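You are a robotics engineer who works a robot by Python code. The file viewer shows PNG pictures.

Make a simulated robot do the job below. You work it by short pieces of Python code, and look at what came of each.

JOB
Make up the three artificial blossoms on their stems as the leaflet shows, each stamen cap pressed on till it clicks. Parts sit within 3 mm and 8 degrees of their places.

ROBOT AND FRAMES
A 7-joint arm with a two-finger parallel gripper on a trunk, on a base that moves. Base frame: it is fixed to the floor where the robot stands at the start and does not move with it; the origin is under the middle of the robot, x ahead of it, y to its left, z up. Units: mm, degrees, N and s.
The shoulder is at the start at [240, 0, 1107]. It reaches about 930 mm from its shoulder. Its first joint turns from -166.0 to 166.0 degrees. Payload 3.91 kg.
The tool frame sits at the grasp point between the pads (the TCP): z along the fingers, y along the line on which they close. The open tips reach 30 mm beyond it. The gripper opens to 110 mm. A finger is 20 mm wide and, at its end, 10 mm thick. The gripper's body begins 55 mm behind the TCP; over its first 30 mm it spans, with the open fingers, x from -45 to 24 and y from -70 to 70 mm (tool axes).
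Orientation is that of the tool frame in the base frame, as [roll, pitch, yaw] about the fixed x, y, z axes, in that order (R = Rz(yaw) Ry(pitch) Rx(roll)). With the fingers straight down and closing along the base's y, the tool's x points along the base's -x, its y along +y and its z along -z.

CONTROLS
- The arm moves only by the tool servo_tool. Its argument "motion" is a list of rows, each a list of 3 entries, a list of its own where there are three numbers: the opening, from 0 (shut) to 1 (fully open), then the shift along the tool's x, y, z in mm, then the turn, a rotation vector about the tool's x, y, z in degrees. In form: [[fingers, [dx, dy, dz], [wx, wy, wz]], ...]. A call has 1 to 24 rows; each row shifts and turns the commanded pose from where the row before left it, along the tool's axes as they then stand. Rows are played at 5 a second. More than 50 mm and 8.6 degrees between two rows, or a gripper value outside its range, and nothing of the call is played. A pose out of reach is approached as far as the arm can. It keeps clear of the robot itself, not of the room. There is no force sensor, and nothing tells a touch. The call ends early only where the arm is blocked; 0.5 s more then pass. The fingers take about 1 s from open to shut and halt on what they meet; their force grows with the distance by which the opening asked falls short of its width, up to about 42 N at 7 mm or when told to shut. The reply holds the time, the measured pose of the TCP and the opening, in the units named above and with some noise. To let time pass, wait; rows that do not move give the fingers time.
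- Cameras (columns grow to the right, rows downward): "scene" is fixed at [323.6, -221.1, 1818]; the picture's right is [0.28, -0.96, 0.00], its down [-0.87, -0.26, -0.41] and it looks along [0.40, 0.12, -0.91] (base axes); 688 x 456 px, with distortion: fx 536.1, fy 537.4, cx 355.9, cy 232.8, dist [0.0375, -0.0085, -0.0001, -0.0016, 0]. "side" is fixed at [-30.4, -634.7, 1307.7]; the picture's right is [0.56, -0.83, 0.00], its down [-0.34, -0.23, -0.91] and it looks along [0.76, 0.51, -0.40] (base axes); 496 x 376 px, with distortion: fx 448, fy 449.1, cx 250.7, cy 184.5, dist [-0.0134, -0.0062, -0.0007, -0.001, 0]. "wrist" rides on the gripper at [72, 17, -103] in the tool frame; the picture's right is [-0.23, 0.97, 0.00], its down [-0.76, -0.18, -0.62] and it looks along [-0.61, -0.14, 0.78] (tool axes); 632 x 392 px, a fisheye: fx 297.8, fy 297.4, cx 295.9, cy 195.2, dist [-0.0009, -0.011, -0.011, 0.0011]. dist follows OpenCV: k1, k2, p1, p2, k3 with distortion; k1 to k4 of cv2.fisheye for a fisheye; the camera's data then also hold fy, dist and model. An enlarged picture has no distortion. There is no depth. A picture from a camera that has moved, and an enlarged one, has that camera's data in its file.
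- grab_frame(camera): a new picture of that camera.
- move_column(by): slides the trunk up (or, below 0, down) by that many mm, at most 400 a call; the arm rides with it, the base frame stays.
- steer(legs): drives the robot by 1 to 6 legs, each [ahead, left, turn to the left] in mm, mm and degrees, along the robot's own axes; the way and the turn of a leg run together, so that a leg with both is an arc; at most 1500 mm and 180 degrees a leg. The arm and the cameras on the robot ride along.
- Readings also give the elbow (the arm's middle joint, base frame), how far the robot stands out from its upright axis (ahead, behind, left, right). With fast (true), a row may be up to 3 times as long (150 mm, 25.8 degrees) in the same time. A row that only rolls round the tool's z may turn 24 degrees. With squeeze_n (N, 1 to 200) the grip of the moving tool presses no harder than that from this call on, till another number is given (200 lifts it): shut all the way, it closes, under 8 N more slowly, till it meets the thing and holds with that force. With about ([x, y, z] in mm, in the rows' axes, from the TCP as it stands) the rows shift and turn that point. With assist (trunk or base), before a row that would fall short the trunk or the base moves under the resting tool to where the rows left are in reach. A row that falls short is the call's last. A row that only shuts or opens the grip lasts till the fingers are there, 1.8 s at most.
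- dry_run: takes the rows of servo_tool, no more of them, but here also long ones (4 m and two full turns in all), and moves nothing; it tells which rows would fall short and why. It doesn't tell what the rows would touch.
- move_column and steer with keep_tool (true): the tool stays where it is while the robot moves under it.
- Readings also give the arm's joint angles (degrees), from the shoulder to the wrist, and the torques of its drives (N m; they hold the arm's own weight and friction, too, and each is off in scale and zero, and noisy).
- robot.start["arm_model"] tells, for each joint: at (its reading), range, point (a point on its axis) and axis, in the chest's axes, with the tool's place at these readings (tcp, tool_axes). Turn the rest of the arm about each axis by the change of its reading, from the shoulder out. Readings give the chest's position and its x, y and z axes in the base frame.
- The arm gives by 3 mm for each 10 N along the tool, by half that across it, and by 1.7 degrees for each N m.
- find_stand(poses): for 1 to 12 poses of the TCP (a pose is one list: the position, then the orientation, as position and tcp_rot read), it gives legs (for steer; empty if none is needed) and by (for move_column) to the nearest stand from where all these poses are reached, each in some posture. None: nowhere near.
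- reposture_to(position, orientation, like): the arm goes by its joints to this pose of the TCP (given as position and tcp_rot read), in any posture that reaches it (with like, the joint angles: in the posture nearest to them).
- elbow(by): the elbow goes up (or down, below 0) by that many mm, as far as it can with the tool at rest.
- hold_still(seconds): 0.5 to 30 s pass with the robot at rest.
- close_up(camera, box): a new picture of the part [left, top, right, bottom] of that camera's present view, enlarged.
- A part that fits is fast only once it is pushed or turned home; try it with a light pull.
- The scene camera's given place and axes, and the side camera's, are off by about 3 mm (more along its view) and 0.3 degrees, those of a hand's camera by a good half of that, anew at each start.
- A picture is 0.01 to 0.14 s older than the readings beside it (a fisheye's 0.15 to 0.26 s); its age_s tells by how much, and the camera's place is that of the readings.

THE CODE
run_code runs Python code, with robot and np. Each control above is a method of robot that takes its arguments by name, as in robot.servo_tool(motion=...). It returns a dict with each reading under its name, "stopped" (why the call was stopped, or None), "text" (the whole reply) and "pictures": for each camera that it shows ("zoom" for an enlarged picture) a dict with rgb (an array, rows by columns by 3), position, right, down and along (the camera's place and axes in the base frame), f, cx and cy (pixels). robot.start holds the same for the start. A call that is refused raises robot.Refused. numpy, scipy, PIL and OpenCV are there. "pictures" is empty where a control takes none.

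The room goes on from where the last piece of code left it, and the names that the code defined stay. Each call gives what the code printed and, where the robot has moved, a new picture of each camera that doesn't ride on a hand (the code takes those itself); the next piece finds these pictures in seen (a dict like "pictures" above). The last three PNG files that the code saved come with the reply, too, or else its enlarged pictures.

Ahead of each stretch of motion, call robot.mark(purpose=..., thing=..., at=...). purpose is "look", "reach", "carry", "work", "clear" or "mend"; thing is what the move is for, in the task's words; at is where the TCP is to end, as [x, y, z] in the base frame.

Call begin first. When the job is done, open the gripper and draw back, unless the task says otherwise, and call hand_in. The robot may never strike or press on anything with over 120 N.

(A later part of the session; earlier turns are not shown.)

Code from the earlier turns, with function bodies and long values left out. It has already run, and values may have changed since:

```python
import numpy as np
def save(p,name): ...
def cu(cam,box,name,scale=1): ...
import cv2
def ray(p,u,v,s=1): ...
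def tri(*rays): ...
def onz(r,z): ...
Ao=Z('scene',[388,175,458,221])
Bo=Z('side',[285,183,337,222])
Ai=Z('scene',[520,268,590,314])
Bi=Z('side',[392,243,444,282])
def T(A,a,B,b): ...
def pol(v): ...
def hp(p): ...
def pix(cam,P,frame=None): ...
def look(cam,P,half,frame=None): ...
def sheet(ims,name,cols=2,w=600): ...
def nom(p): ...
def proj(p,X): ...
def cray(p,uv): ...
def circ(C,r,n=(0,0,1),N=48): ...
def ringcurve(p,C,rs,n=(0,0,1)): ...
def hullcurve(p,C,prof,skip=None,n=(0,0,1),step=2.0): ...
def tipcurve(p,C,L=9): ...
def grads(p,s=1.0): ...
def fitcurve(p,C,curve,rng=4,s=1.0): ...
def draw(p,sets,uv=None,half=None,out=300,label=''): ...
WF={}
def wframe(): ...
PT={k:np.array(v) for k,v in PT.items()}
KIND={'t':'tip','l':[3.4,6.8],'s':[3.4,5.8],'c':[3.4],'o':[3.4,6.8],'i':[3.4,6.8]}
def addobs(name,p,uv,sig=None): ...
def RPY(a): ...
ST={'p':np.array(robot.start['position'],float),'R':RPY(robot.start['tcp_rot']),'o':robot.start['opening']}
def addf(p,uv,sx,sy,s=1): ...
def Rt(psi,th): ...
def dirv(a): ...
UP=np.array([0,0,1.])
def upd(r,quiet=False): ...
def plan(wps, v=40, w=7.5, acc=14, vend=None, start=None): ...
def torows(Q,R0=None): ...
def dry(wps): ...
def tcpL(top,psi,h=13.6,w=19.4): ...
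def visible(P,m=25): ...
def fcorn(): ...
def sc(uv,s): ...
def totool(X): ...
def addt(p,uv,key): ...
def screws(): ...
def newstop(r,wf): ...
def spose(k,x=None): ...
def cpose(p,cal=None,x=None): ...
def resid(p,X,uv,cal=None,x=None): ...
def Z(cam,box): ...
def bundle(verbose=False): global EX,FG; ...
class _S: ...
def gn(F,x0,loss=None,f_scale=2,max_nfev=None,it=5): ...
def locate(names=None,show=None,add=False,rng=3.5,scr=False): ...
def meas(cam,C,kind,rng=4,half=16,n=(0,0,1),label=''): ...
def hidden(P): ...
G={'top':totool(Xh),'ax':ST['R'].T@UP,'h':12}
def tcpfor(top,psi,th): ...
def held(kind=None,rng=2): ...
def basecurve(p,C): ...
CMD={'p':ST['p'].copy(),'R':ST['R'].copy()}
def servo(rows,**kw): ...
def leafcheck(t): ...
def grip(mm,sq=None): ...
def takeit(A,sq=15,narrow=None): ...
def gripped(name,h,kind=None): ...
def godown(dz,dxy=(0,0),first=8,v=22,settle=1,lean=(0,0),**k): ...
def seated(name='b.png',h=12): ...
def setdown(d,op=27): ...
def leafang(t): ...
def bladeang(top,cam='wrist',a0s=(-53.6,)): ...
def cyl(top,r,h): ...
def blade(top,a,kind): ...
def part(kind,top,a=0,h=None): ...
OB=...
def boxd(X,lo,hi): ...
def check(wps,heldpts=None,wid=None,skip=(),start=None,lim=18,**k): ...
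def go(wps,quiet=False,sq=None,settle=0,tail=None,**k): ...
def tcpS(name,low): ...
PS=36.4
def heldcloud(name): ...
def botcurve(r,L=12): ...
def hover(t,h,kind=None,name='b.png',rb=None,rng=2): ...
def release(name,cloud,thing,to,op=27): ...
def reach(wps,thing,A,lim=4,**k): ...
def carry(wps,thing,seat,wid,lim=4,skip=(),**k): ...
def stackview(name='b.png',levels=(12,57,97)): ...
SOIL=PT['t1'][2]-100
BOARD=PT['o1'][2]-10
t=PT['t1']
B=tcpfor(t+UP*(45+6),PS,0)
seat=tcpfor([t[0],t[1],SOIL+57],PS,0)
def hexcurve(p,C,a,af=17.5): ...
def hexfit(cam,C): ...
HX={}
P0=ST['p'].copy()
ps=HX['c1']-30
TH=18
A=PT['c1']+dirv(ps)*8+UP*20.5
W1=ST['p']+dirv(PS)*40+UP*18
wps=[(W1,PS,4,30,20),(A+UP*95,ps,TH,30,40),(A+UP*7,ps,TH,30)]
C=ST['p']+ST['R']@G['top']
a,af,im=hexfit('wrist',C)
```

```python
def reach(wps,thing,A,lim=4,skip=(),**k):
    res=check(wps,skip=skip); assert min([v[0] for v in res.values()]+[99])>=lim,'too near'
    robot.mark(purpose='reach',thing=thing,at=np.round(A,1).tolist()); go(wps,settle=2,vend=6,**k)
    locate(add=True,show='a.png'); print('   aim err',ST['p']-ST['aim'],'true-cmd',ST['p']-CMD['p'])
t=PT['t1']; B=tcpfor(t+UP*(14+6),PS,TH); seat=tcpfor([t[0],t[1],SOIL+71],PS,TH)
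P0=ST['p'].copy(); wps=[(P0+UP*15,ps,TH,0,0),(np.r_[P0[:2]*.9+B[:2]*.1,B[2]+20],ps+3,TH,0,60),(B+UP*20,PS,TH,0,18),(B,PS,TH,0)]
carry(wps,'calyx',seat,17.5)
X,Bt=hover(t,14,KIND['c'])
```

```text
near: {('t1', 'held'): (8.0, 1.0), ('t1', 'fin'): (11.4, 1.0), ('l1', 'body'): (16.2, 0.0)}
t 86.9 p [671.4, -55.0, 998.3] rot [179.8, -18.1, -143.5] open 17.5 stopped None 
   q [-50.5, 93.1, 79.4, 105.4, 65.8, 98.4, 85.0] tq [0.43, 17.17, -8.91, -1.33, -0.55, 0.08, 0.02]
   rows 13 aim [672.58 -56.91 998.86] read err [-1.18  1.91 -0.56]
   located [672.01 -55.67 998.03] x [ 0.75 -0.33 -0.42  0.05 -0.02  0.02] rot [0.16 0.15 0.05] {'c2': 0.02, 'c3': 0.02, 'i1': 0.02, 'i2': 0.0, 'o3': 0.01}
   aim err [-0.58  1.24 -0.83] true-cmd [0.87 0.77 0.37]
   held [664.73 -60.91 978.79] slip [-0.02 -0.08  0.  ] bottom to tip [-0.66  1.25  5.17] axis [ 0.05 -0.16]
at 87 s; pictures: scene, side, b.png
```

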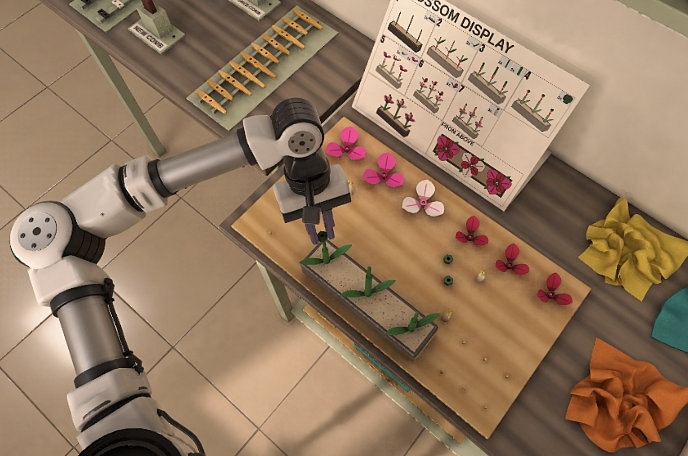

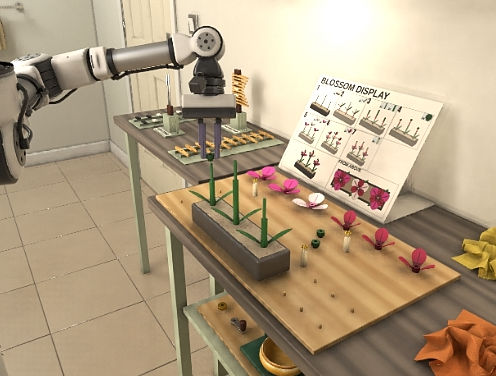

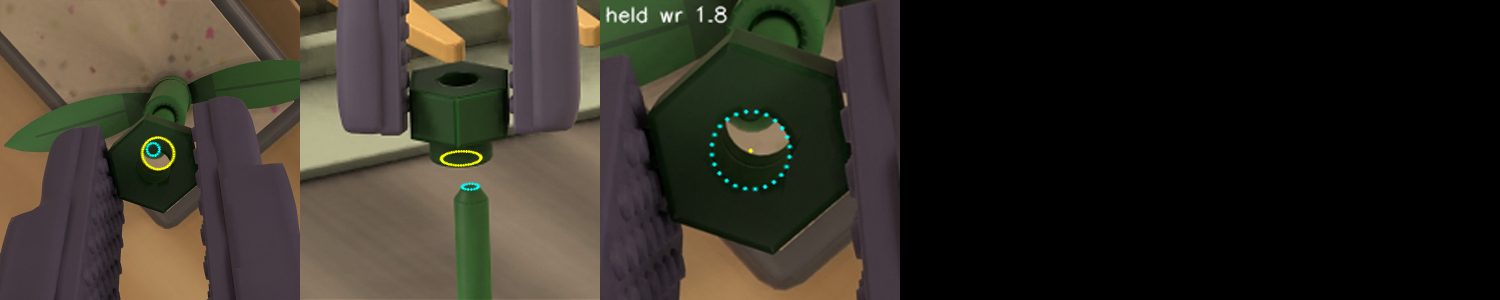

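```python
godown(X[2]-(SOIL+71+0.3),(t-Bt)[:2],v=14)
X=seated(h=14)
```

```text
t 89.4 p [673.5, -56.4, 950.6] rot [179.9, -18.3, -143.5] open 17.7 stopped None 
   q [-50.8, 89.5, 83.8, 106.6, 70.3, 95.2, 85.9] tq [1.67, 16.53, -8.94, -0.53, -0.52, -0.81, -0.04]
   rows 10 aim [672.66 -56.92 950.15]
   located [673.01 -57.16 950.8 ] x [ 0.14 -0.19  0.21 -0.01 -0.03 -0.01] rot [-0.12  0.28  0.02] {'c2': 0.02, 'c3': 0.01, 'i1': 0.0, 'i2': 0.03, 'o3': 0.02, 't1': 0.02}
   top at [665.69 -62.5  931.6 ] to stem [ 0.31 -0.38] aim err [ 0.34 -0.25  0.64] true-cmd [1.08 0.65 1.  ]
at 89 s; pictures: scene, side, b.png
```

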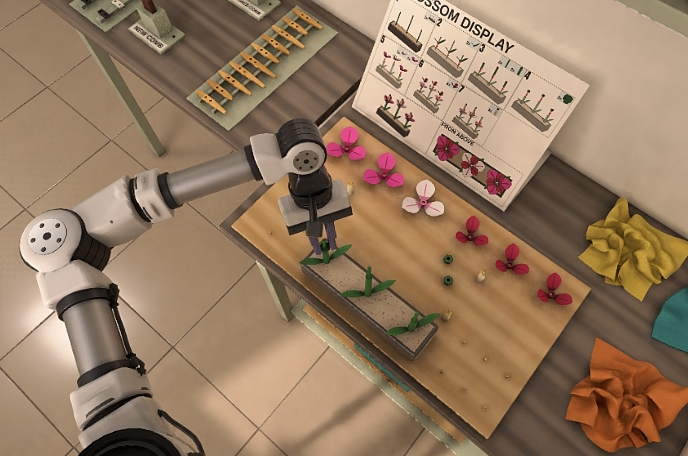

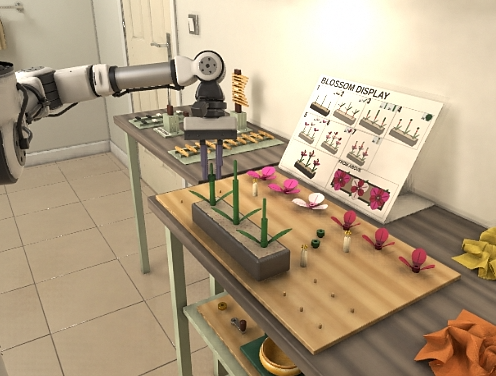

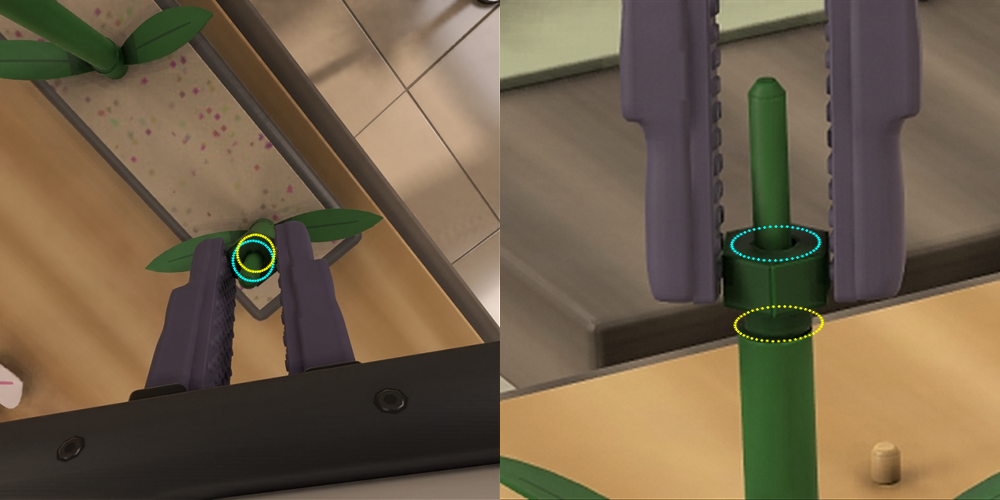

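```python
P0=ST['p'].copy(); ps=HX['c2']-30; A=PT['c2']+dirv(ps)*8+UP*20.5; W1=P0+dirv(PS)*45+UP*20
robot.mark(purpose='clear',thing='calyx',at=W1.round(1).tolist())
setdown(np.array([-0.1,0.1,-0.6]),30); OB['c1']=part('c',np.r_[t[:2],SOIL+71])
reach([(W1,PS,TH,30,25),(A+UP*95+[0,25,0],ps,TH,30,60),(A+UP*30,ps,TH,30,15),(A+UP*7,ps,TH,30)],'calyx',A)
assert np.linalg.norm(ST['p']-ST['aim'])<4
takeit(A); ims=gripped('c2',14); HP=heldcloud('c2'); OB.pop('c2')
assert 15.5<ST['o']<18.5
t=PT['t2']; B=tcpfor(t+UP*(14+6),PS,TH); seat=tcpfor([t[0],t[1],SOIL+111],PS,TH)
P0=ST['p'].copy(); wps=[(P0+UP*15,ps,TH,0,0),(np.r_[P0[:2]*.8+B[:2]*.2,B[2]+20],ps+3,TH,0,90),(B+UP*20,PS,TH,0,18),(B,PS,TH,0)]
carry(wps,'calyx',seat,17.5)
X,Bt=hover(t,14,KIND['c'])
```

```text
t 90.1 p [672.0, -56.3, 949.4] rot [179.8, -18.3, -143.5] open 30.5 stopped None 
   q [-50.8, 89.4, 83.9, 106.6, 70.4, 95.1, 85.9] tq [-0.07, 16.29, -8.86, -0.24, -0.42, -0.07, -0.01]
   near: {('t1', 'fin'): (11.9, 0.0), ('i1', 'fin'): (9.3, 1.0), ('c2', 'fin'): (3.9, 1.0), ('s2', 'fin'): (9.8, 0.0), ('c1', 'fin'): (4.6, 0.02)}
Traceback (most recent call last):
  File "code57", line 4, in <module>
    reach([(W1,PS,TH,30,25),(A+UP*95+[0,25,0],ps,TH,30,60),(A+UP*30,ps,TH,30,15),(A+UP*7,ps,TH,30)],'calyx',A)
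    ~~~~~^^^^^^^^^^^^^^^^^^^^^^^^^^^^^^^^^^^^^^^^^^^^^^^^^^^^^^^^^^^^^^^^^^^^^^^^^^^^^^^^^^^^^^^^^^^^^^^^^^^^^
  File "code55", line 2, in reach
    res=check(wps,skip=skip); assert min([v[0] for v in res.values()]+[99])>=lim,'too near'
                                     ^^^^^^^^^^^^^^^^^^^^^^^^^^^^^^^^^^^^^^^^^^^
AssertionError: too near
at 90 s; pictures: scene, side
```

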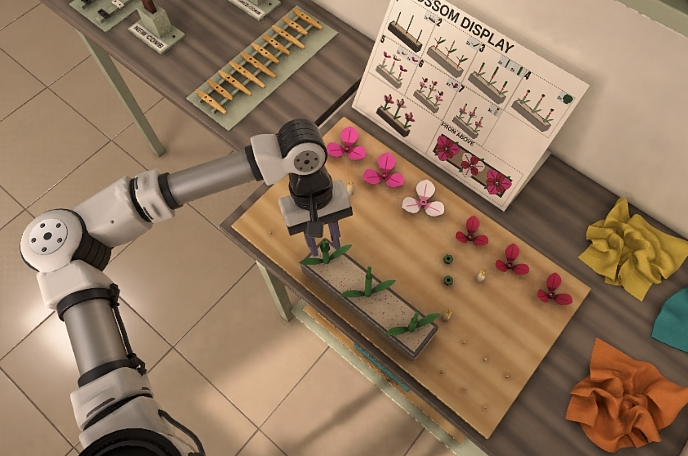

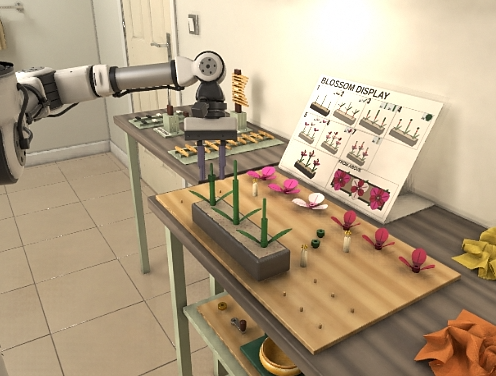

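```python
for i in '123':
    OB['t'+i]=cyl(PT['t'+i],3,PT['t'+i][2]-SOIL); OB['o'+i]=part('o',PT['o'+i],6.4); OB['i'+i]=part('i',PT['i'+i],6.4)
for n in ('c2','c3'): OB[n]=cyl(PT[n],9,14)
reach([(W1,PS,TH,30,25),(A+UP*95+[0,25,0],ps,TH,30,60),(A+UP*30,ps,TH,30,15),(A+UP*7,ps,TH,30)],'calyx',A)
assert np.linalg.norm(ST['p']-ST['aim'])<4
takeit(A); ims=gripped('c2',14); HP=heldcloud('c2'); OB.pop('c2')
assert 15.5<ST['o']<18.5
t=PT['t2']; B=tcpfor(t+UP*(14+6),PS,TH); seat=tcpfor([t[0],t[1],SOIL+111],PS,TH)
P0=ST['p'].copy(); wps=[(P0+UP*15,ps,TH,0,0),(np.r_[P0[:2]*.8+B[:2]*.2,B[2]+20],ps+3,TH,0,90),(B+UP*20,PS,TH,0,18),(B,PS,TH,0)]
carry(wps,'calyx',seat,17.5)
X,Bt=hover(t,14,KIND['c'])
```

```text
near: {('t1', 'fin'): (11.6, 0.08), ('i1', 'fin'): (8.4, 1.0), ('c2', 'fin'): (6.0, 0.98), ('s2', 'fin'): (9.8, 0.0), ('c1', 'fin'): (4.6, 0.02)}
t 93.4 p [757.8, -286.5, 849.2] rot [-179.9, -18.3, -150.6] open 30.5 stopped None 
   q [-11.3, 83.7, 90.7, 70.0, 77.4, 87.8, 92.5] tq [0.2, 21.82, -8.2, 0.52, -0.43, 0.04, -0.05]
   rows 16 aim [ 758.06 -283.77  851.44] read err [-0.26 -2.73 -2.24]
   located [ 758.18 -286.07  850.08] x [ 0.15 -0.12  0.79 -0.05 -0.01 -0.  ] rot [-0.29  0.14 -0.06] {'c2': 0.01, 'c3': 0.01, 'i2': 0.01}
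   aim err [ 0.12 -2.29 -1.36] true-cmd [ 1.2  -1.64 -0.36]
t 95.6 p [758.9, -282.7, 845.6] rot [-179.9, -18.3, -150.6] open 18.4 stopped None 
   q [-11.6, 83.4, 90.9, 70.1, 77.7, 87.5, 92.7] tq [0.27, 21.33, -8.3, 0.42, -0.44, 0.0, -0.02]
   located [ 758.61 -283.26  845.33] x [ 0.31 -1.06 -0.12  0.   -0.    0.01] rot [-0.2   0.13 -0.03] {'c3': 0.01, 'i2': 0.01}
   grasp err [0.55 0.52 0.89]
   part moved [-0.03  0.18  0.  ] in tool [ 1.55  0.03 23.03]
   near: {('i1', 'fin'): (7.2, 0.0), ('t2', 'held'): (8.4, 1.0), ('t2', 'fin'): (13.1, 1.0)}
t 98.7 p [630.3, -147.9, 1041.9] rot [-180.0, -18.3, -143.6] open 18.4 stopped None 
   q [-40.8, 95.5, 74.1, 109.4, 61.7, 97.2, 69.9] tq [0.38, 15.73, -8.51, -1.88, -0.49, -0.05, -0.01]
   rows 15 aim [ 630.99 -150.45 1041.08] read err [-0.69  2.55  0.82]
   located [ 630.09 -148.54 1042.89] x [-0.35 -0.75  0.37 -0.08 -0.04  0.  ] rot [-0.23  0.16 -0.05] {'c3': 0.03, 'i1': 0.01, 'i2': 0.02, 'i3': 0.01, 't3': 0.02}
   aim err [-0.9   1.91  1.8 ] true-cmd [0.84 0.76 2.32]
   held [ 623.09 -153.69 1021.5 ] slip [-0. -0.  0.] bottom to tip [-0.98  1.83  7.84] axis [0.06 0.01]
at 99 s; pictures: scene, side, a.png, b.png
```

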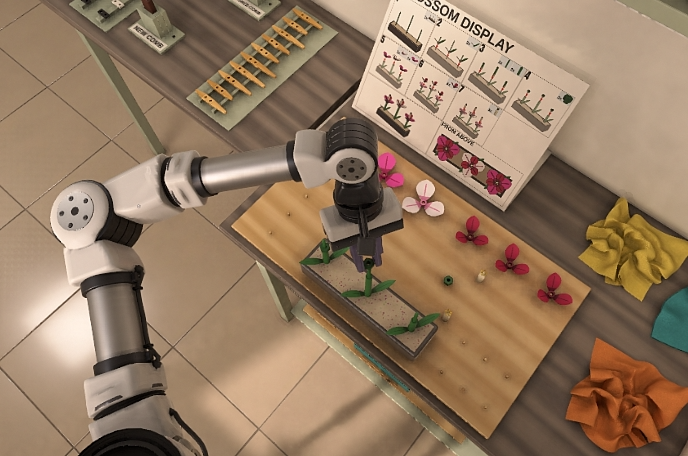

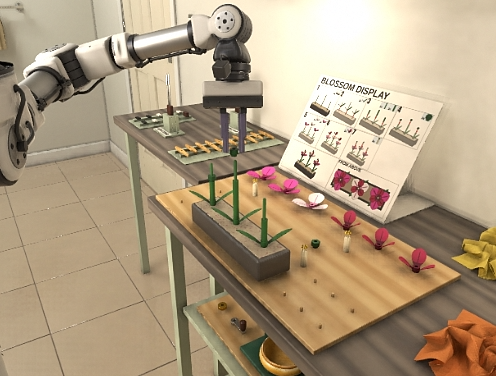

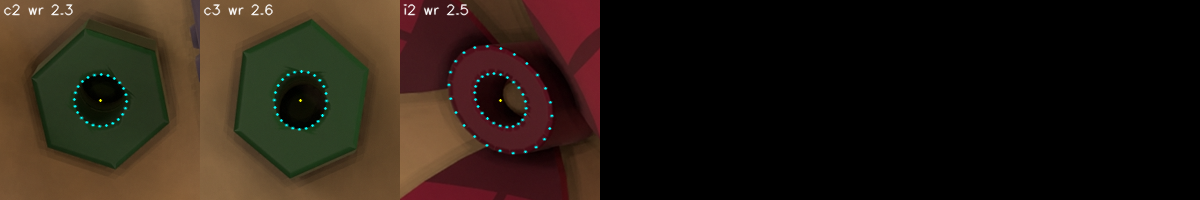

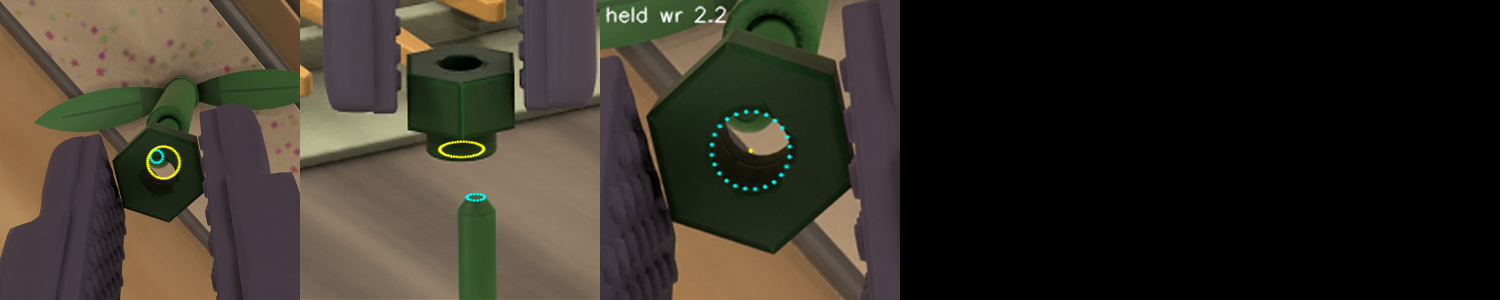

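```python
godown(X[2]-(SOIL+111+0.2),(t-Bt)[:2]*0.9,v=14)
X=seated(h=14)
```

```text
t 100.8 p [631.1, -149.5, 992.7] rot [-179.9, -18.3, -143.6] open 18.4 stopped None 
   q [-41.5, 91.7, 79.7, 111.7, 67.1, 93.2, 71.0] tq [0.51, 15.11, -7.54, -1.33, -0.28, -0.02, 0.01]
   rows 10 aim [ 630.97 -150.19  992.2 ]
   located [ 630.61 -150.21  992.41] x [ 0.18 -0.32 -0.32  0.04 -0.01 -0.  ] rot [-0.22  0.15 -0.03] {'c3': 0.06, 'i1': 0.03, 'i2': 0.02, 'i3': 0.02, 't2': 0.02}
   top at [ 623.62 -155.36  971.02] to stem [-0.44  0.16] aim err [-0.36 -0.03  0.21] true-cmd [0.34 0.54 2.53]
at 101 s; pictures: scene, side, b.png
```

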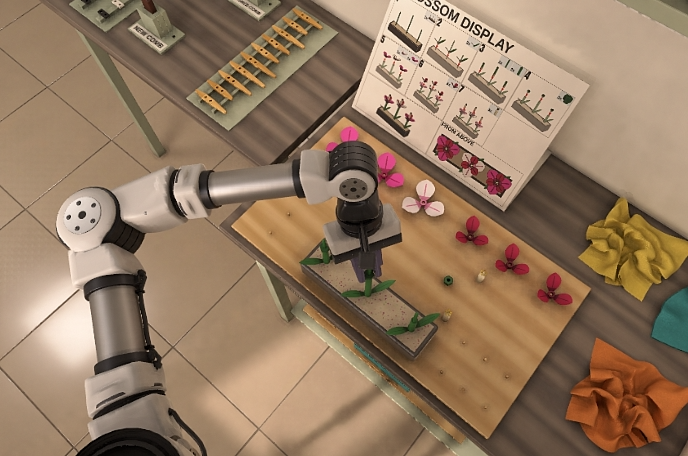

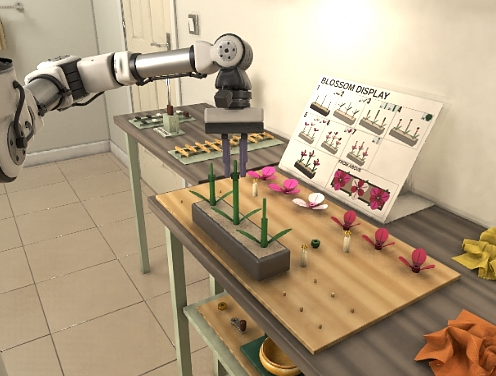

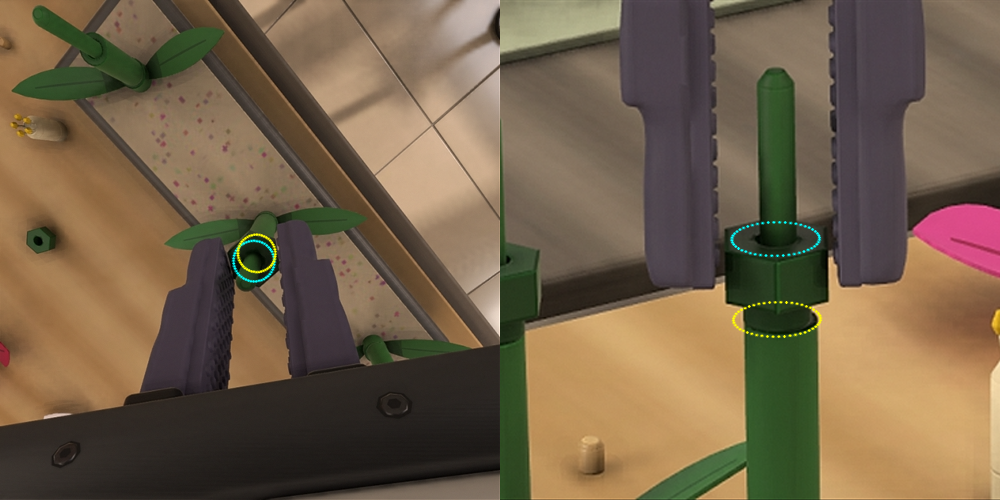

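```python
P0=ST['p'].copy(); ps=HX['c3']-30; A=PT['c3']+dirv(ps)*8+UP*20.5; W1=P0+dirv(PS)*45+UP*12
release('c2',cyl(np.r_[t[:2],SOIL+111],9,14),'calyx',W1,31)
reach([(W1,PS,TH,31,25),(A+UP*105+[0,20,0],ps+3,TH,31,60),(A+UP*30,ps,TH,31,15),(A+UP*7,ps,TH,31)],'calyx',A)
assert np.linalg.norm(ST['p']-ST['aim'])<4
takeit(A+(ST['p']-ST['aim'])*[.2,.2,0]); ims=gripped('c3',14); HP=heldcloud('c3'); OB.pop('c3')
assert 15.5<ST['o']<19.5
t=PT['t3']; B=tcpfor(t+UP*(14+6),PS,TH); seat=tcpfor([t[0],t[1],SOIL+71],PS,TH)
P0=ST['p'].copy(); wps=[(P0+UP*15,ps,TH,0,0),(np.r_[P0[:2]*.85+B[:2]*.15,B[2]+20],ps+12,TH,0,70),(B+UP*20,PS,TH,0,18),(B,PS,TH,0)]
carry(wps,'calyx',seat,18.4)
X,Bt=hover(t,14,KIND['c'])
```

```text
t 101.6 p [630.2, -150.7, 991.1] rot [-179.9, -18.3, -143.6] open 31.2 stopped None 
   q [-41.5, 91.6, 79.7, 111.7, 67.2, 93.1, 71.0] tq [0.37, 16.27, -8.78, -0.89, -0.46, -0.09, -0.04]
   near: {('t2', 'fin'): (12.1, 0.0), ('c3', 'fin'): (6.6, 1.0), ('s3', 'fin'): (10.8, 0.0), ('c2', 'fin'): (6.2, 0.09)}
t 104.5 p [717.3, -296.1, 849.3] rot [179.9, -18.2, -171.0] open 31.2 stopped None 
   q [-9.8, 83.0, 90.9, 74.9, 79.0, 92.4, 105.8] tq [0.5, 20.29, -8.38, 0.09, -0.4, 0.06, -0.03]
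   rows 14 aim [ 715.02 -296.15  851.44] read err [ 2.28  0.05 -2.14]
   located [ 716.5  -295.76  850.06] x [-0.29  0.57  0.29 -0.04  0.   -0.09] rot [-0.02  0.22 -0.14] {'c3': 0.01, 'i3': 0.01}
   aim err [ 1.48  0.39 -1.37] true-cmd [1.82 0.93 1.16]
t 106.8 p [715.3, -296.4, 843.5] rot [179.9, -18.2, -171.0] open 17.5 stopped None 
   q [-9.8, 82.6, 91.3, 74.9, 79.3, 91.9, 105.8] tq [0.2, 20.72, -8.45, 0.34, -0.45, 0.13, -0.04]
   located [ 715.05 -296.2   844.02] x [ 0.16 -0.24  0.43 -0.07 -0.01  0.02] rot [-0.04  0.17 -0.03] {'i3': 0.01}
   grasp err [-0.27 -0.13 -0.42]
   part moved [-0.31 -0.    0.  ] in tool [ 1.65  0.1  21.67]
   near: {('t3', 'held'): (8.2, 1.0), ('t3', 'fin'): (12.1, 1.0)}
t 109.5 p [586.8, -243.8, 999.7] rot [179.8, -18.0, -143.5] open 17.5 stopped None 
   q [-29.2, 93.4, 79.5, 112.9, 67.2, 89.0, 58.0] tq [0.65, 15.42, -8.67, -1.56, -0.49, -0.12, 0.02]
   rows 13 aim [ 589.62 -244.07  999.73] read err [-2.82  0.27 -0.03]
   located [ 587.14 -243.54 1000.07] x [ 0.28  0.63  0.44  0.03 -0.12  0.04] rot [ 0.13 -0.04  0.02] {'i2': 0.04, 'i3': 0.03}
   aim err [-2.48  0.53  0.34] true-cmd [-0.96  1.32  1.08]
   held [ 580.44 -248.34  979.95] slip [-0.01 -0.02  0.  ] bottom to tip [-2.43  0.61  6.32] axis [-0.17 -0.25]
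at 110 s; pictures: scene, side, a.png, b.png
```

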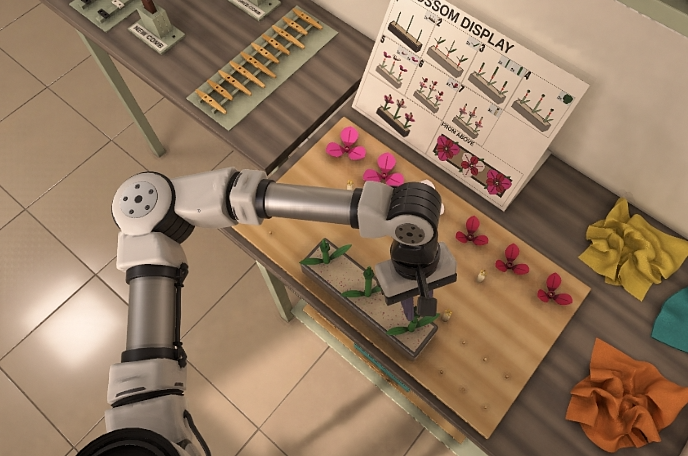

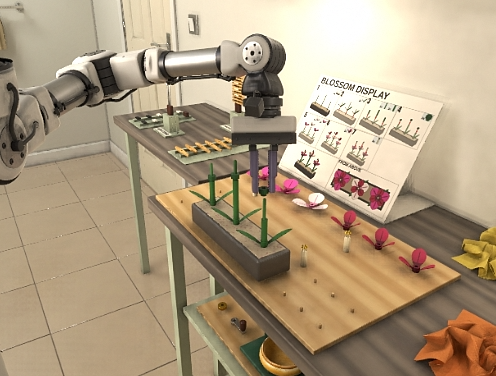

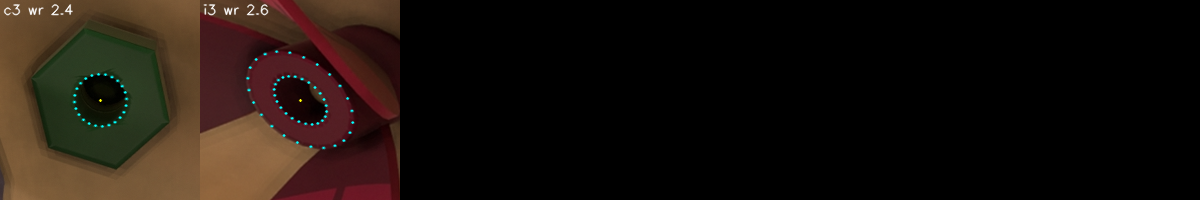

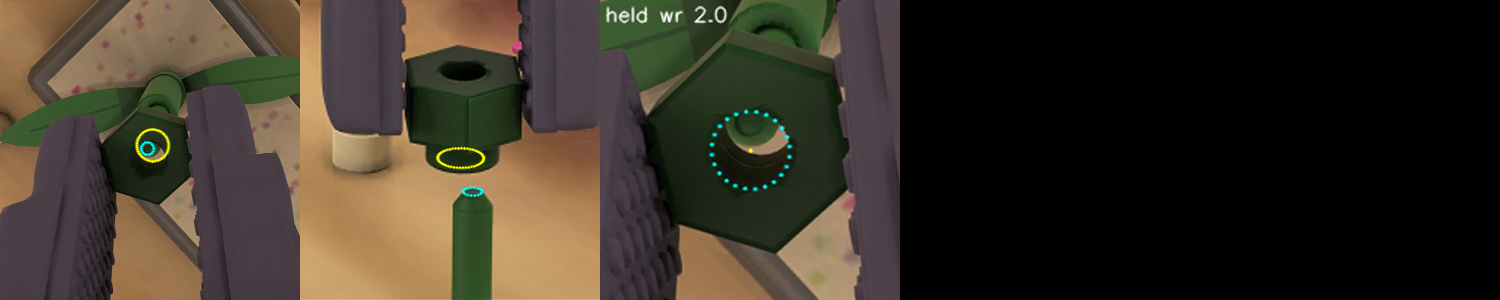

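```python
godown(X[2]-(SOIL+71+0.3),(t-Bt)[:2]*0.9,v=14)
X=seated(h=14)
sheet([look('side',[600,-351,813],14),look('side',PT['l1']-UP*8,14)],'a.png',2,500)
```

```text
t 111.8 p [592.1, -244.1, 952.4] rot [179.9, -18.3, -143.7] open 17.4 stopped None 
   q [-29.4, 89.9, 84.5, 113.4, 72.0, 85.9, 59.5] tq [-0.43, 15.67, -8.7, -2.65, 0.75, -0.54, -0.02]
   rows 10 aim [ 589.33 -244.09  951.04]
   located [ 590.01 -244.3   952.06] x [-0.9  -0.11 -0.04 -0.03 -0.18 -0.19] rot [-0.1   0.11 -0.32] {'i2': 0.05, 'i3': 0.03, 't3': 0.02}
   top at [ 583.22 -249.14  931.97] to stem [ 0.31 -0.25] aim err [ 0.68 -0.21  1.02] true-cmd [-0.25  1.23  2.1 ]
at 112 s; pictures: scene, side, b.png, a.png
```

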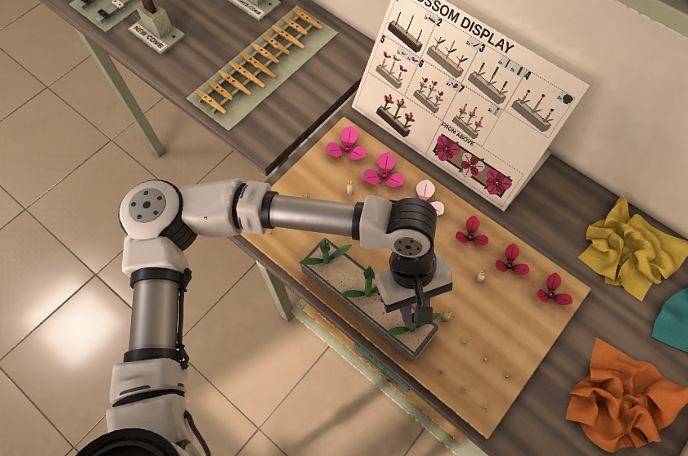

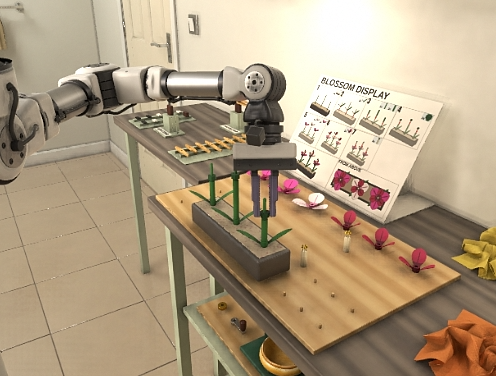

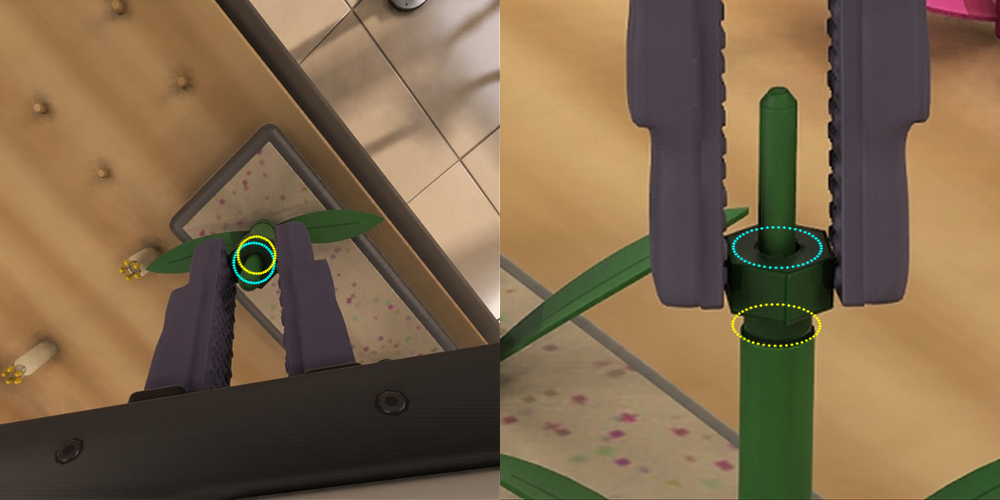

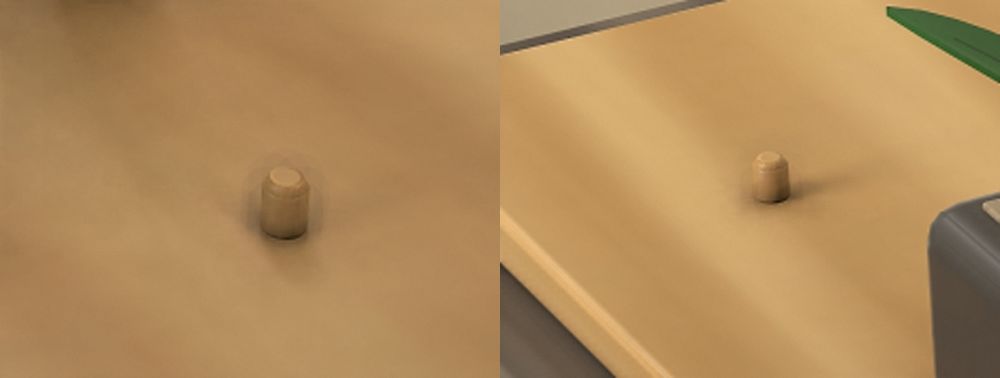

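```python
def T2(A_,a,B_,b): return tri(cray(A_,sc(a,1.6)),cray(B_,sc(b,2)))
def loc(X,c,a): d=X-c; return np.array([d@dirv(a),d@dirv(a+90),d[2]])
c=T2(Ao,(557,427),Bo,(514,414))[0]
for a,b in [((472,136),(490,208)),((449,175),(452,246)),((443,212),(447,285)),((450,262),(452,318)),((727,176),(735,237)),((738,212),(746,266)),((733,250),(744,292)),((700,305),(700,345))]:
    X_,e_=T2(Ao,a,Bo,b); print('outer',loc(X_,c,6.4),e_)
c=T2(Ai,(498,407),Bi,(461,447))[0]
for a,b in [((428,170),(385,182)),((418,205),(374,222)),((417,240),(372,265)),((645,168),(650,200)),((649,203),(657,240)),((638,243),(652,285))]:
    X_,e_=T2(Ai,a,Bi,b); print('inner',loc(X_,c,6.4),e_)
# straightened outlines from the scene camera, on the petal's height profile
def petalmap(q,top,a,kind,size=500):
    prof={'o':([7,14.6,24,31,38,45,49.3],[-4.5,0,5,7.5,9.5,10.5,11]),'i':([7,12.6,20,26,32,37.3],[-4,2,8.5,13.5,17.5,20])}[kind]
    ls,al=np.meshgrid(np.linspace(27.5,-27.5,size),np.linspace(55,0,size)); XX=top+al[...,None]*dirv(a)+ls[...,None]*dirv(a+90)+np.interp(al,*prof)[...,None]*UP
    u=proj(q,XX.reshape(-1,3)).reshape(size,size,2).astype(np.float32); im=cv2.remap(q['rgb'],u[...,0],u[...,1],cv2.INTER_CUBIC); k=(size-1)/55
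    for r_ in range(0,56,5): cv2.line(im,(0,int((55-r_)*k)),(20,int((55-r_)*k)),(255,255,0)); cv2.putText(im,str(r_),(22,int((55-r_)*k)+4),0,.4,(255,255,0))
    for l_ in range(-25,26,5): cv2.line(im,(int((27.5-l_)*k),0),(int((27.5-l_)*k),14 if l_ else size),(255,255,0))
    return im
sheet([petalmap(Ao,PT['o3'],6.4,'o'),petalmap(Ai,PT['i3'],6.4,'i')],'a.png',2,500)
```

```text
outer [35.97 17.11 10.41] [0.19, 0.19]
outer [31.45 19.83  6.37] [0.83, 0.83]
outer [28.41 19.48  1.97] [0.49, 0.49]
outer [22.37 17.02  0.14] [0.11, 0.11]
outer [ 33.29 -17.05  14.72] [0.02, 0.02]
outer [ 29.55 -19.58  12.59] [0.36, 0.36]
outer [ 25.17 -20.27  10.72] [1.02, 1.02]
outer [ 19.19 -17.05   5.08] [0.78, 0.78]
inner [24.24 13.32 13.47] [0.26, 0.26]
inner [20.62 13.48 10.65] [0.32, 0.32]
inner [17.16 12.64  7.73] [0.26, 0.26]
inner [ 27.57 -11.71  16.85] [0.11, 0.11]
inner [ 24.08 -13.14  14.48] [0.18, 0.18]
inner [ 20.05 -13.31  11.38] [0.56, 0.56]
at 112 s; pictures: a.png
```

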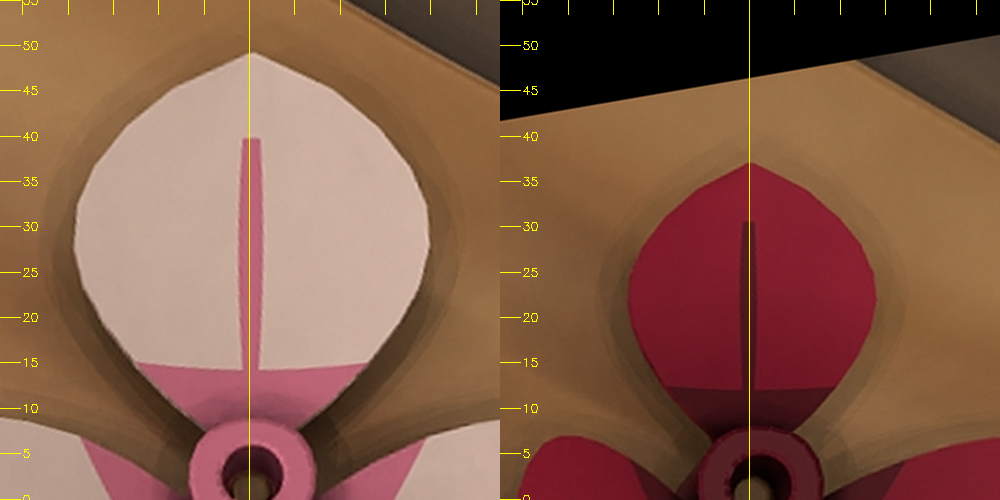

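```python
def blade(top,a,kind):
    prof={'l':([7,15,25,35,45,52],[3,6,7.7,7.3,4.5,0],[-6,-1,6,13,20,24.3]),'o':([7,14.6,22,28,32,36,41,45,49.3],[5,12.7,17,19.5,19.4,17.6,14,9,0],[-4.5,0,3.5,6.5,8,9,10,10.5,11]),'i':([7,12.6,17,20.5,24.2,28,33,37.3],[4,9.3,12.4,13.5,13.4,11.7,7.5,0],[-4,2,7.5,11,14,16,18.5,20])}[kind]
    rr=np.linspace(prof[0][0],prof[0][-1],16)
    return np.array([np.array(top)+dirv(a)*r+dirv(a+90)*s*np.interp(r,prof[0],prof[1])+UP*np.interp(r,prof[0],prof[2]) for r in rr for s in np.linspace(-1,1,9)])
for i in '123': OB['o'+i]=part('o',PT['o'+i],6.4); OB['i'+i]=part('i',PT['i'+i],6.4)
PP=126.4
P0=ST['p'].copy(); A=PT['o2']+dirv(PP)*30+UP*26; W1=P0+dirv(PS)*40+UP*22
wps=[(W1,PS,TH,31,25),(A+UP*115+[-50,-35,0],115,3,54,70),(A+UP*40,PP,0,54,20),(A+UP*8,PP,0,54)]
OB['c3']=cyl(np.r_[t[:2],SOIL+71],9,14)
check(wps,start=(P0,PS,TH,31)); dry(wps+[(PT['t3']+dirv(156.4)*30+UP*80,156.4,0,40),(PT['t3']+dirv(156.4)*30+UP*5,156.4,0,40),(PT['o1']+dirv(PP)*30+UP*26,PP,0,40),(PT['t2']+dirv(156.4)*30+UP*60,156.4,0,40),(PT['i3']+dirv(PP)*22+UP*33,PP,0,40),(PT['t3']+dirv(96.4)*22+UP*25,96.4,0,40)])
```

```text
near: {('o1', 'fin'): (11.0, 1.0), ('t2', 'body'): (13.7, 0.13), ('o2', 'fin'): (7.5, 0.99), ('t3', 'fin'): (12.0, 0.0), ('s1', 'fin'): (11.4, 0.0), ('c2', 'fin'): (15.2, 0.22), ('c3', 'fin'): (6.0, 0.0)}
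every row is in reach
at 112 s; pictures: scene, side
```

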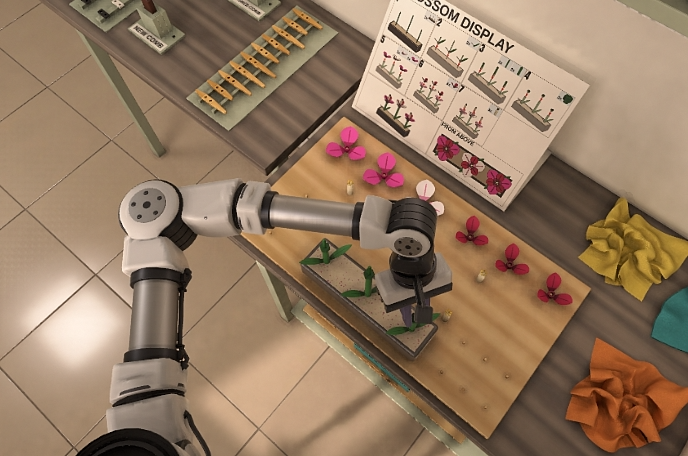

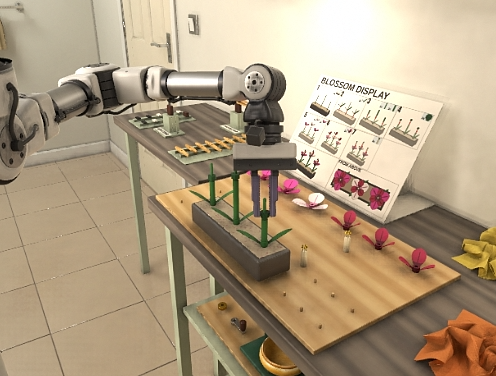

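```python
W1=P0+dirv(PS-15)*45+UP*35
robot.mark(purpose='clear',thing='calyx',at=W1.round(1).tolist())
setdown(np.array([-0.1,0.1,-0.9]),31)
wps[0]=(W1,PS,TH,31,25)
reach(wps,'pink outer petals',A)
q=look('wrist',PT['o2']+dirv(PP)*22,50,WF['f'])
sheet([draw(q,[proj(q,OB['o2'][::3]),proj(q,fcorn())],out=632),look('side',PT['o2']+dirv(PP)*15,45)],'b.png',2,632)
sheet([petalmap(q,PT['o2'],PP,'o')],'c.png',1,500)
```

```text
t 112.8 p [592.4, -244.6, 949.7] rot [180.0, -18.0, -143.4] open 31.1 stopped None 
   q [-29.3, 90.0, 84.7, 113.4, 72.4, 85.7, 59.2] tq [0.07, 16.03, -8.91, -0.47, -0.32, -0.24, -0.06]
   near: {('o1', 'fin'): (11.0, 1.0), ('o2', 'fin'): (7.5, 0.99), ('t3', 'fin'): (9.0, 0.08), ('s1', 'fin'): (10.8, 0.0), ('c3', 'fin'): (4.5, 0.06)}
t 117.3 p [888.4, -91.6, 853.9] rot [-180.0, -0.1, -53.7] open 53.4 stopped None 
   q [-22.2, 90.7, 100.1, 61.0, 84.3, 81.4, 15.4] tq [-0.26, 22.98, -7.48, -1.01, 0.01, -0.07, -0.07]
   rows 22 aim [886.6  -90.98 853.87] read err [ 1.8  -0.62  0.03]
   located [887.77 -91.01 853.12] x [-0.54 -0.15 -0.44 -0.04  0.04 -0.03] rot [-0.11  0.03 -0.17] {'o1': 0.01, 'o2': 0.01}
   aim err [ 1.17 -0.02 -0.76] true-cmd [0.92 1.21 1.34]
at 117 s; pictures: scene, side, a.png, b.png, c.png
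```

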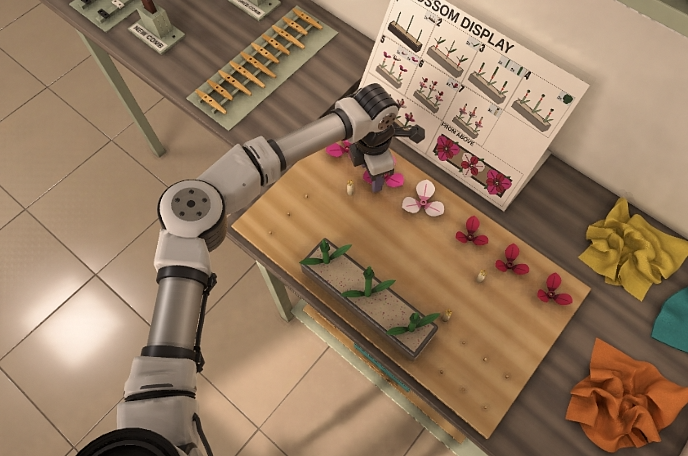

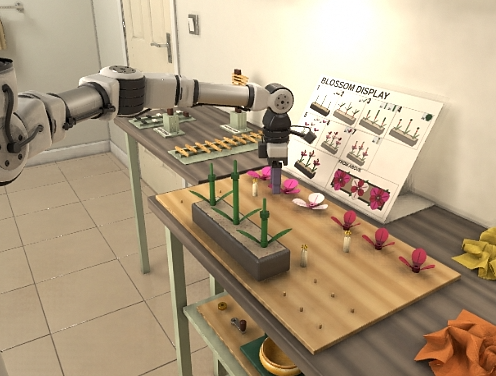

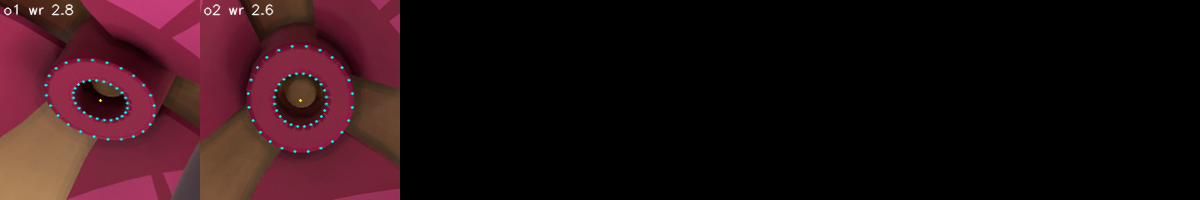

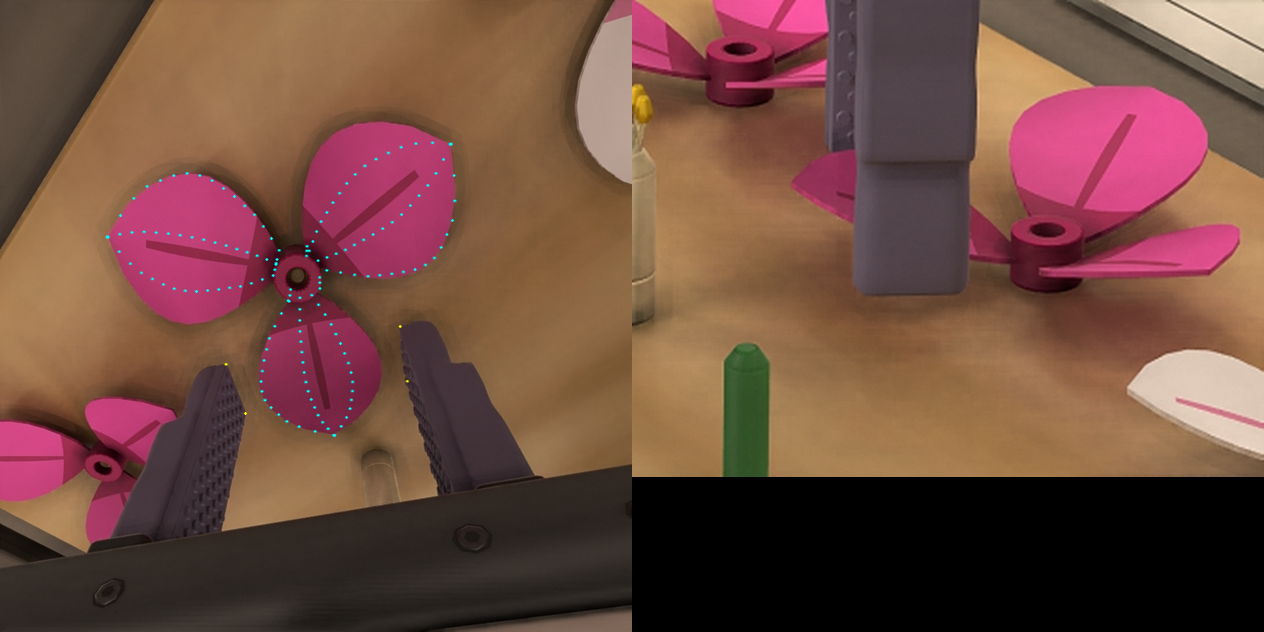

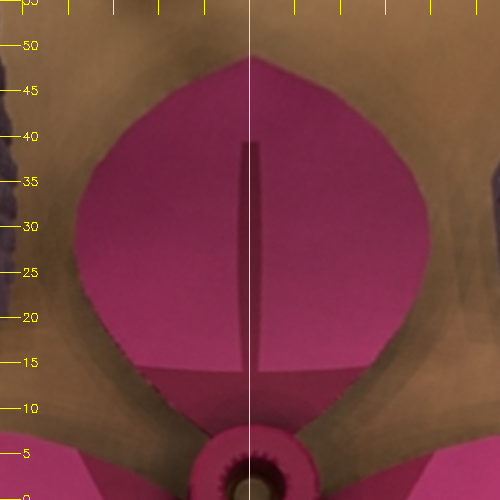

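```python
takeit(A+(ST['p']-ST['aim'])*[.2,.2,0],sq=10,narrow=48)
ims=gripped('o2',10)
q=look('wrist',PT['o2']+dirv(PP)*15,50,WF['f']); q2=look('side',PT['o2']+dirv(PP)*5,45)
def tips(top,a,kind): return np.array([top+dirv(a+120*k)*(49.3 if kind=='o' else 37.3)+UP*(11 if kind=='o' else 20) for k in range(3)])
sheet([draw(x,[proj(x,tips(PT['o2'],PP,'o')),proj(x,circ(PT['o2'],7))],out=632) for x in (q,q2)],'b.png',2,632)
```

```text
t 119.2 p [887.2, -91.2, 845.5] rot [-180.0, -0.1, -53.7] open 38.4 stopped None 
   q [-22.0, 90.1, 100.5, 60.8, 84.7, 80.9, 15.4] tq [-0.08, 23.25, -7.58, -1.1, -0.07, -0.07, -0.02]
   located [888.08 -90.9  845.3 ] x [ 0.44 -0.11 -0.03 -0.   -0.01 -0.03] rot [-0.12 -0.02 -0.2 ] {'o1': 0.0}
   grasp err [ 1.25  0.09 -0.57]
   part moved [0.7  0.07 0.  ] in tool [29.5   0.51 25.49]
at 119 s; pictures: scene, side, b.png
```

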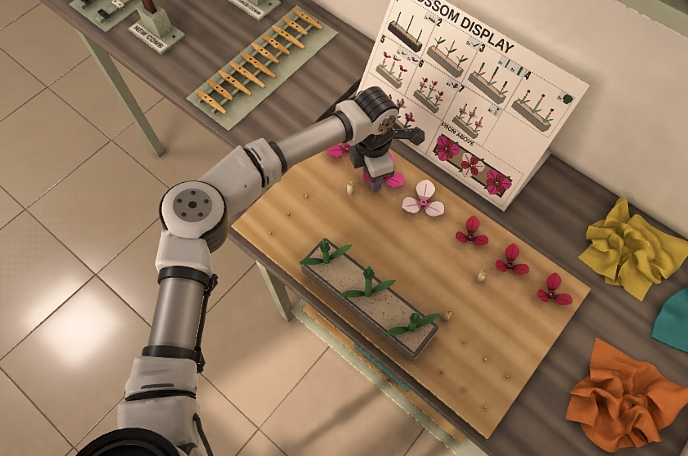

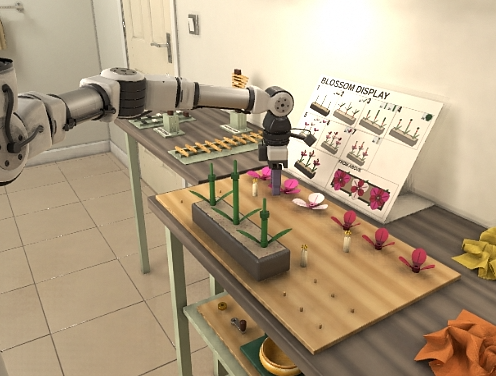

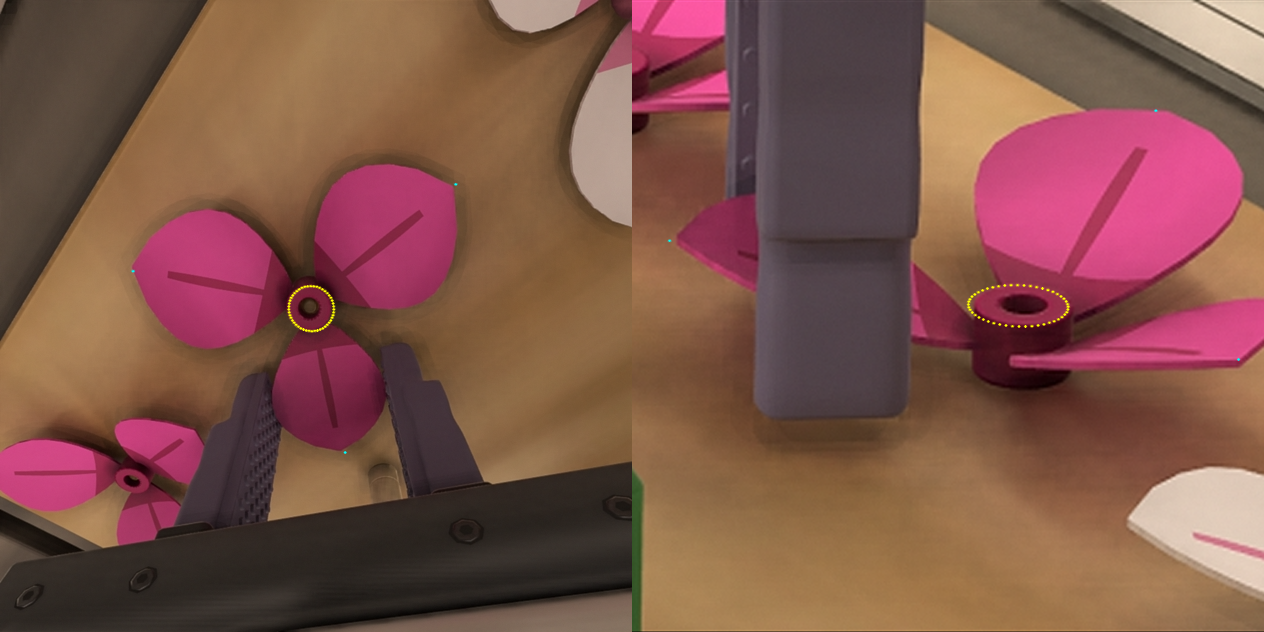

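```python
HP=heldcloud('o2'); OB.pop('o2')
t=PT['t3']; PO=156.4; seat=tcpfor([t[0],t[1],SOIL+81],PO,0)
robot.mark(purpose='carry',thing='pink outer petals',at=seat.round(1).tolist())
go([(ST['p']+UP*22,PP,0,0)],v=10,acc=6,settle=1)
locate(); X,dX,im=held(); print(X,dX)
q=look('wrist',X+dirv(PP)*10,50,WF['f']); q2=look('side',X,45)
sheet([draw(x,[proj(x,tips(X,PP,'o')),proj(x,circ(X,7))],out=632) for x in (q,q2)],'b.png',2,632)
```

```text
t 120.4 p [886.4, -90.6, 867.3] rot [-179.9, -0.1, -53.7] open 38.2 stopped None 
   q [-22.4, 91.8, 99.5, 61.7, 83.8, 82.4, 15.0] tq [0.55, 23.53, -7.99, -1.54, -0.18, 0.09, 0.02]
   rows 5 aim [888.08 -90.9  867.3 ] read err [-1.68  0.3  -0.  ]
   located [887.86 -91.64 867.16] x [ 0.92 -0.54 -0.33 -0.04 -0.01 -0.06] rot [-0.1  -0.08 -0.21] {'o1': 0.01}
[ 904.88 -115.85  841.74] [-0.03 -0.05  0.  ]
at 120 s; pictures: scene, side, b.png
```

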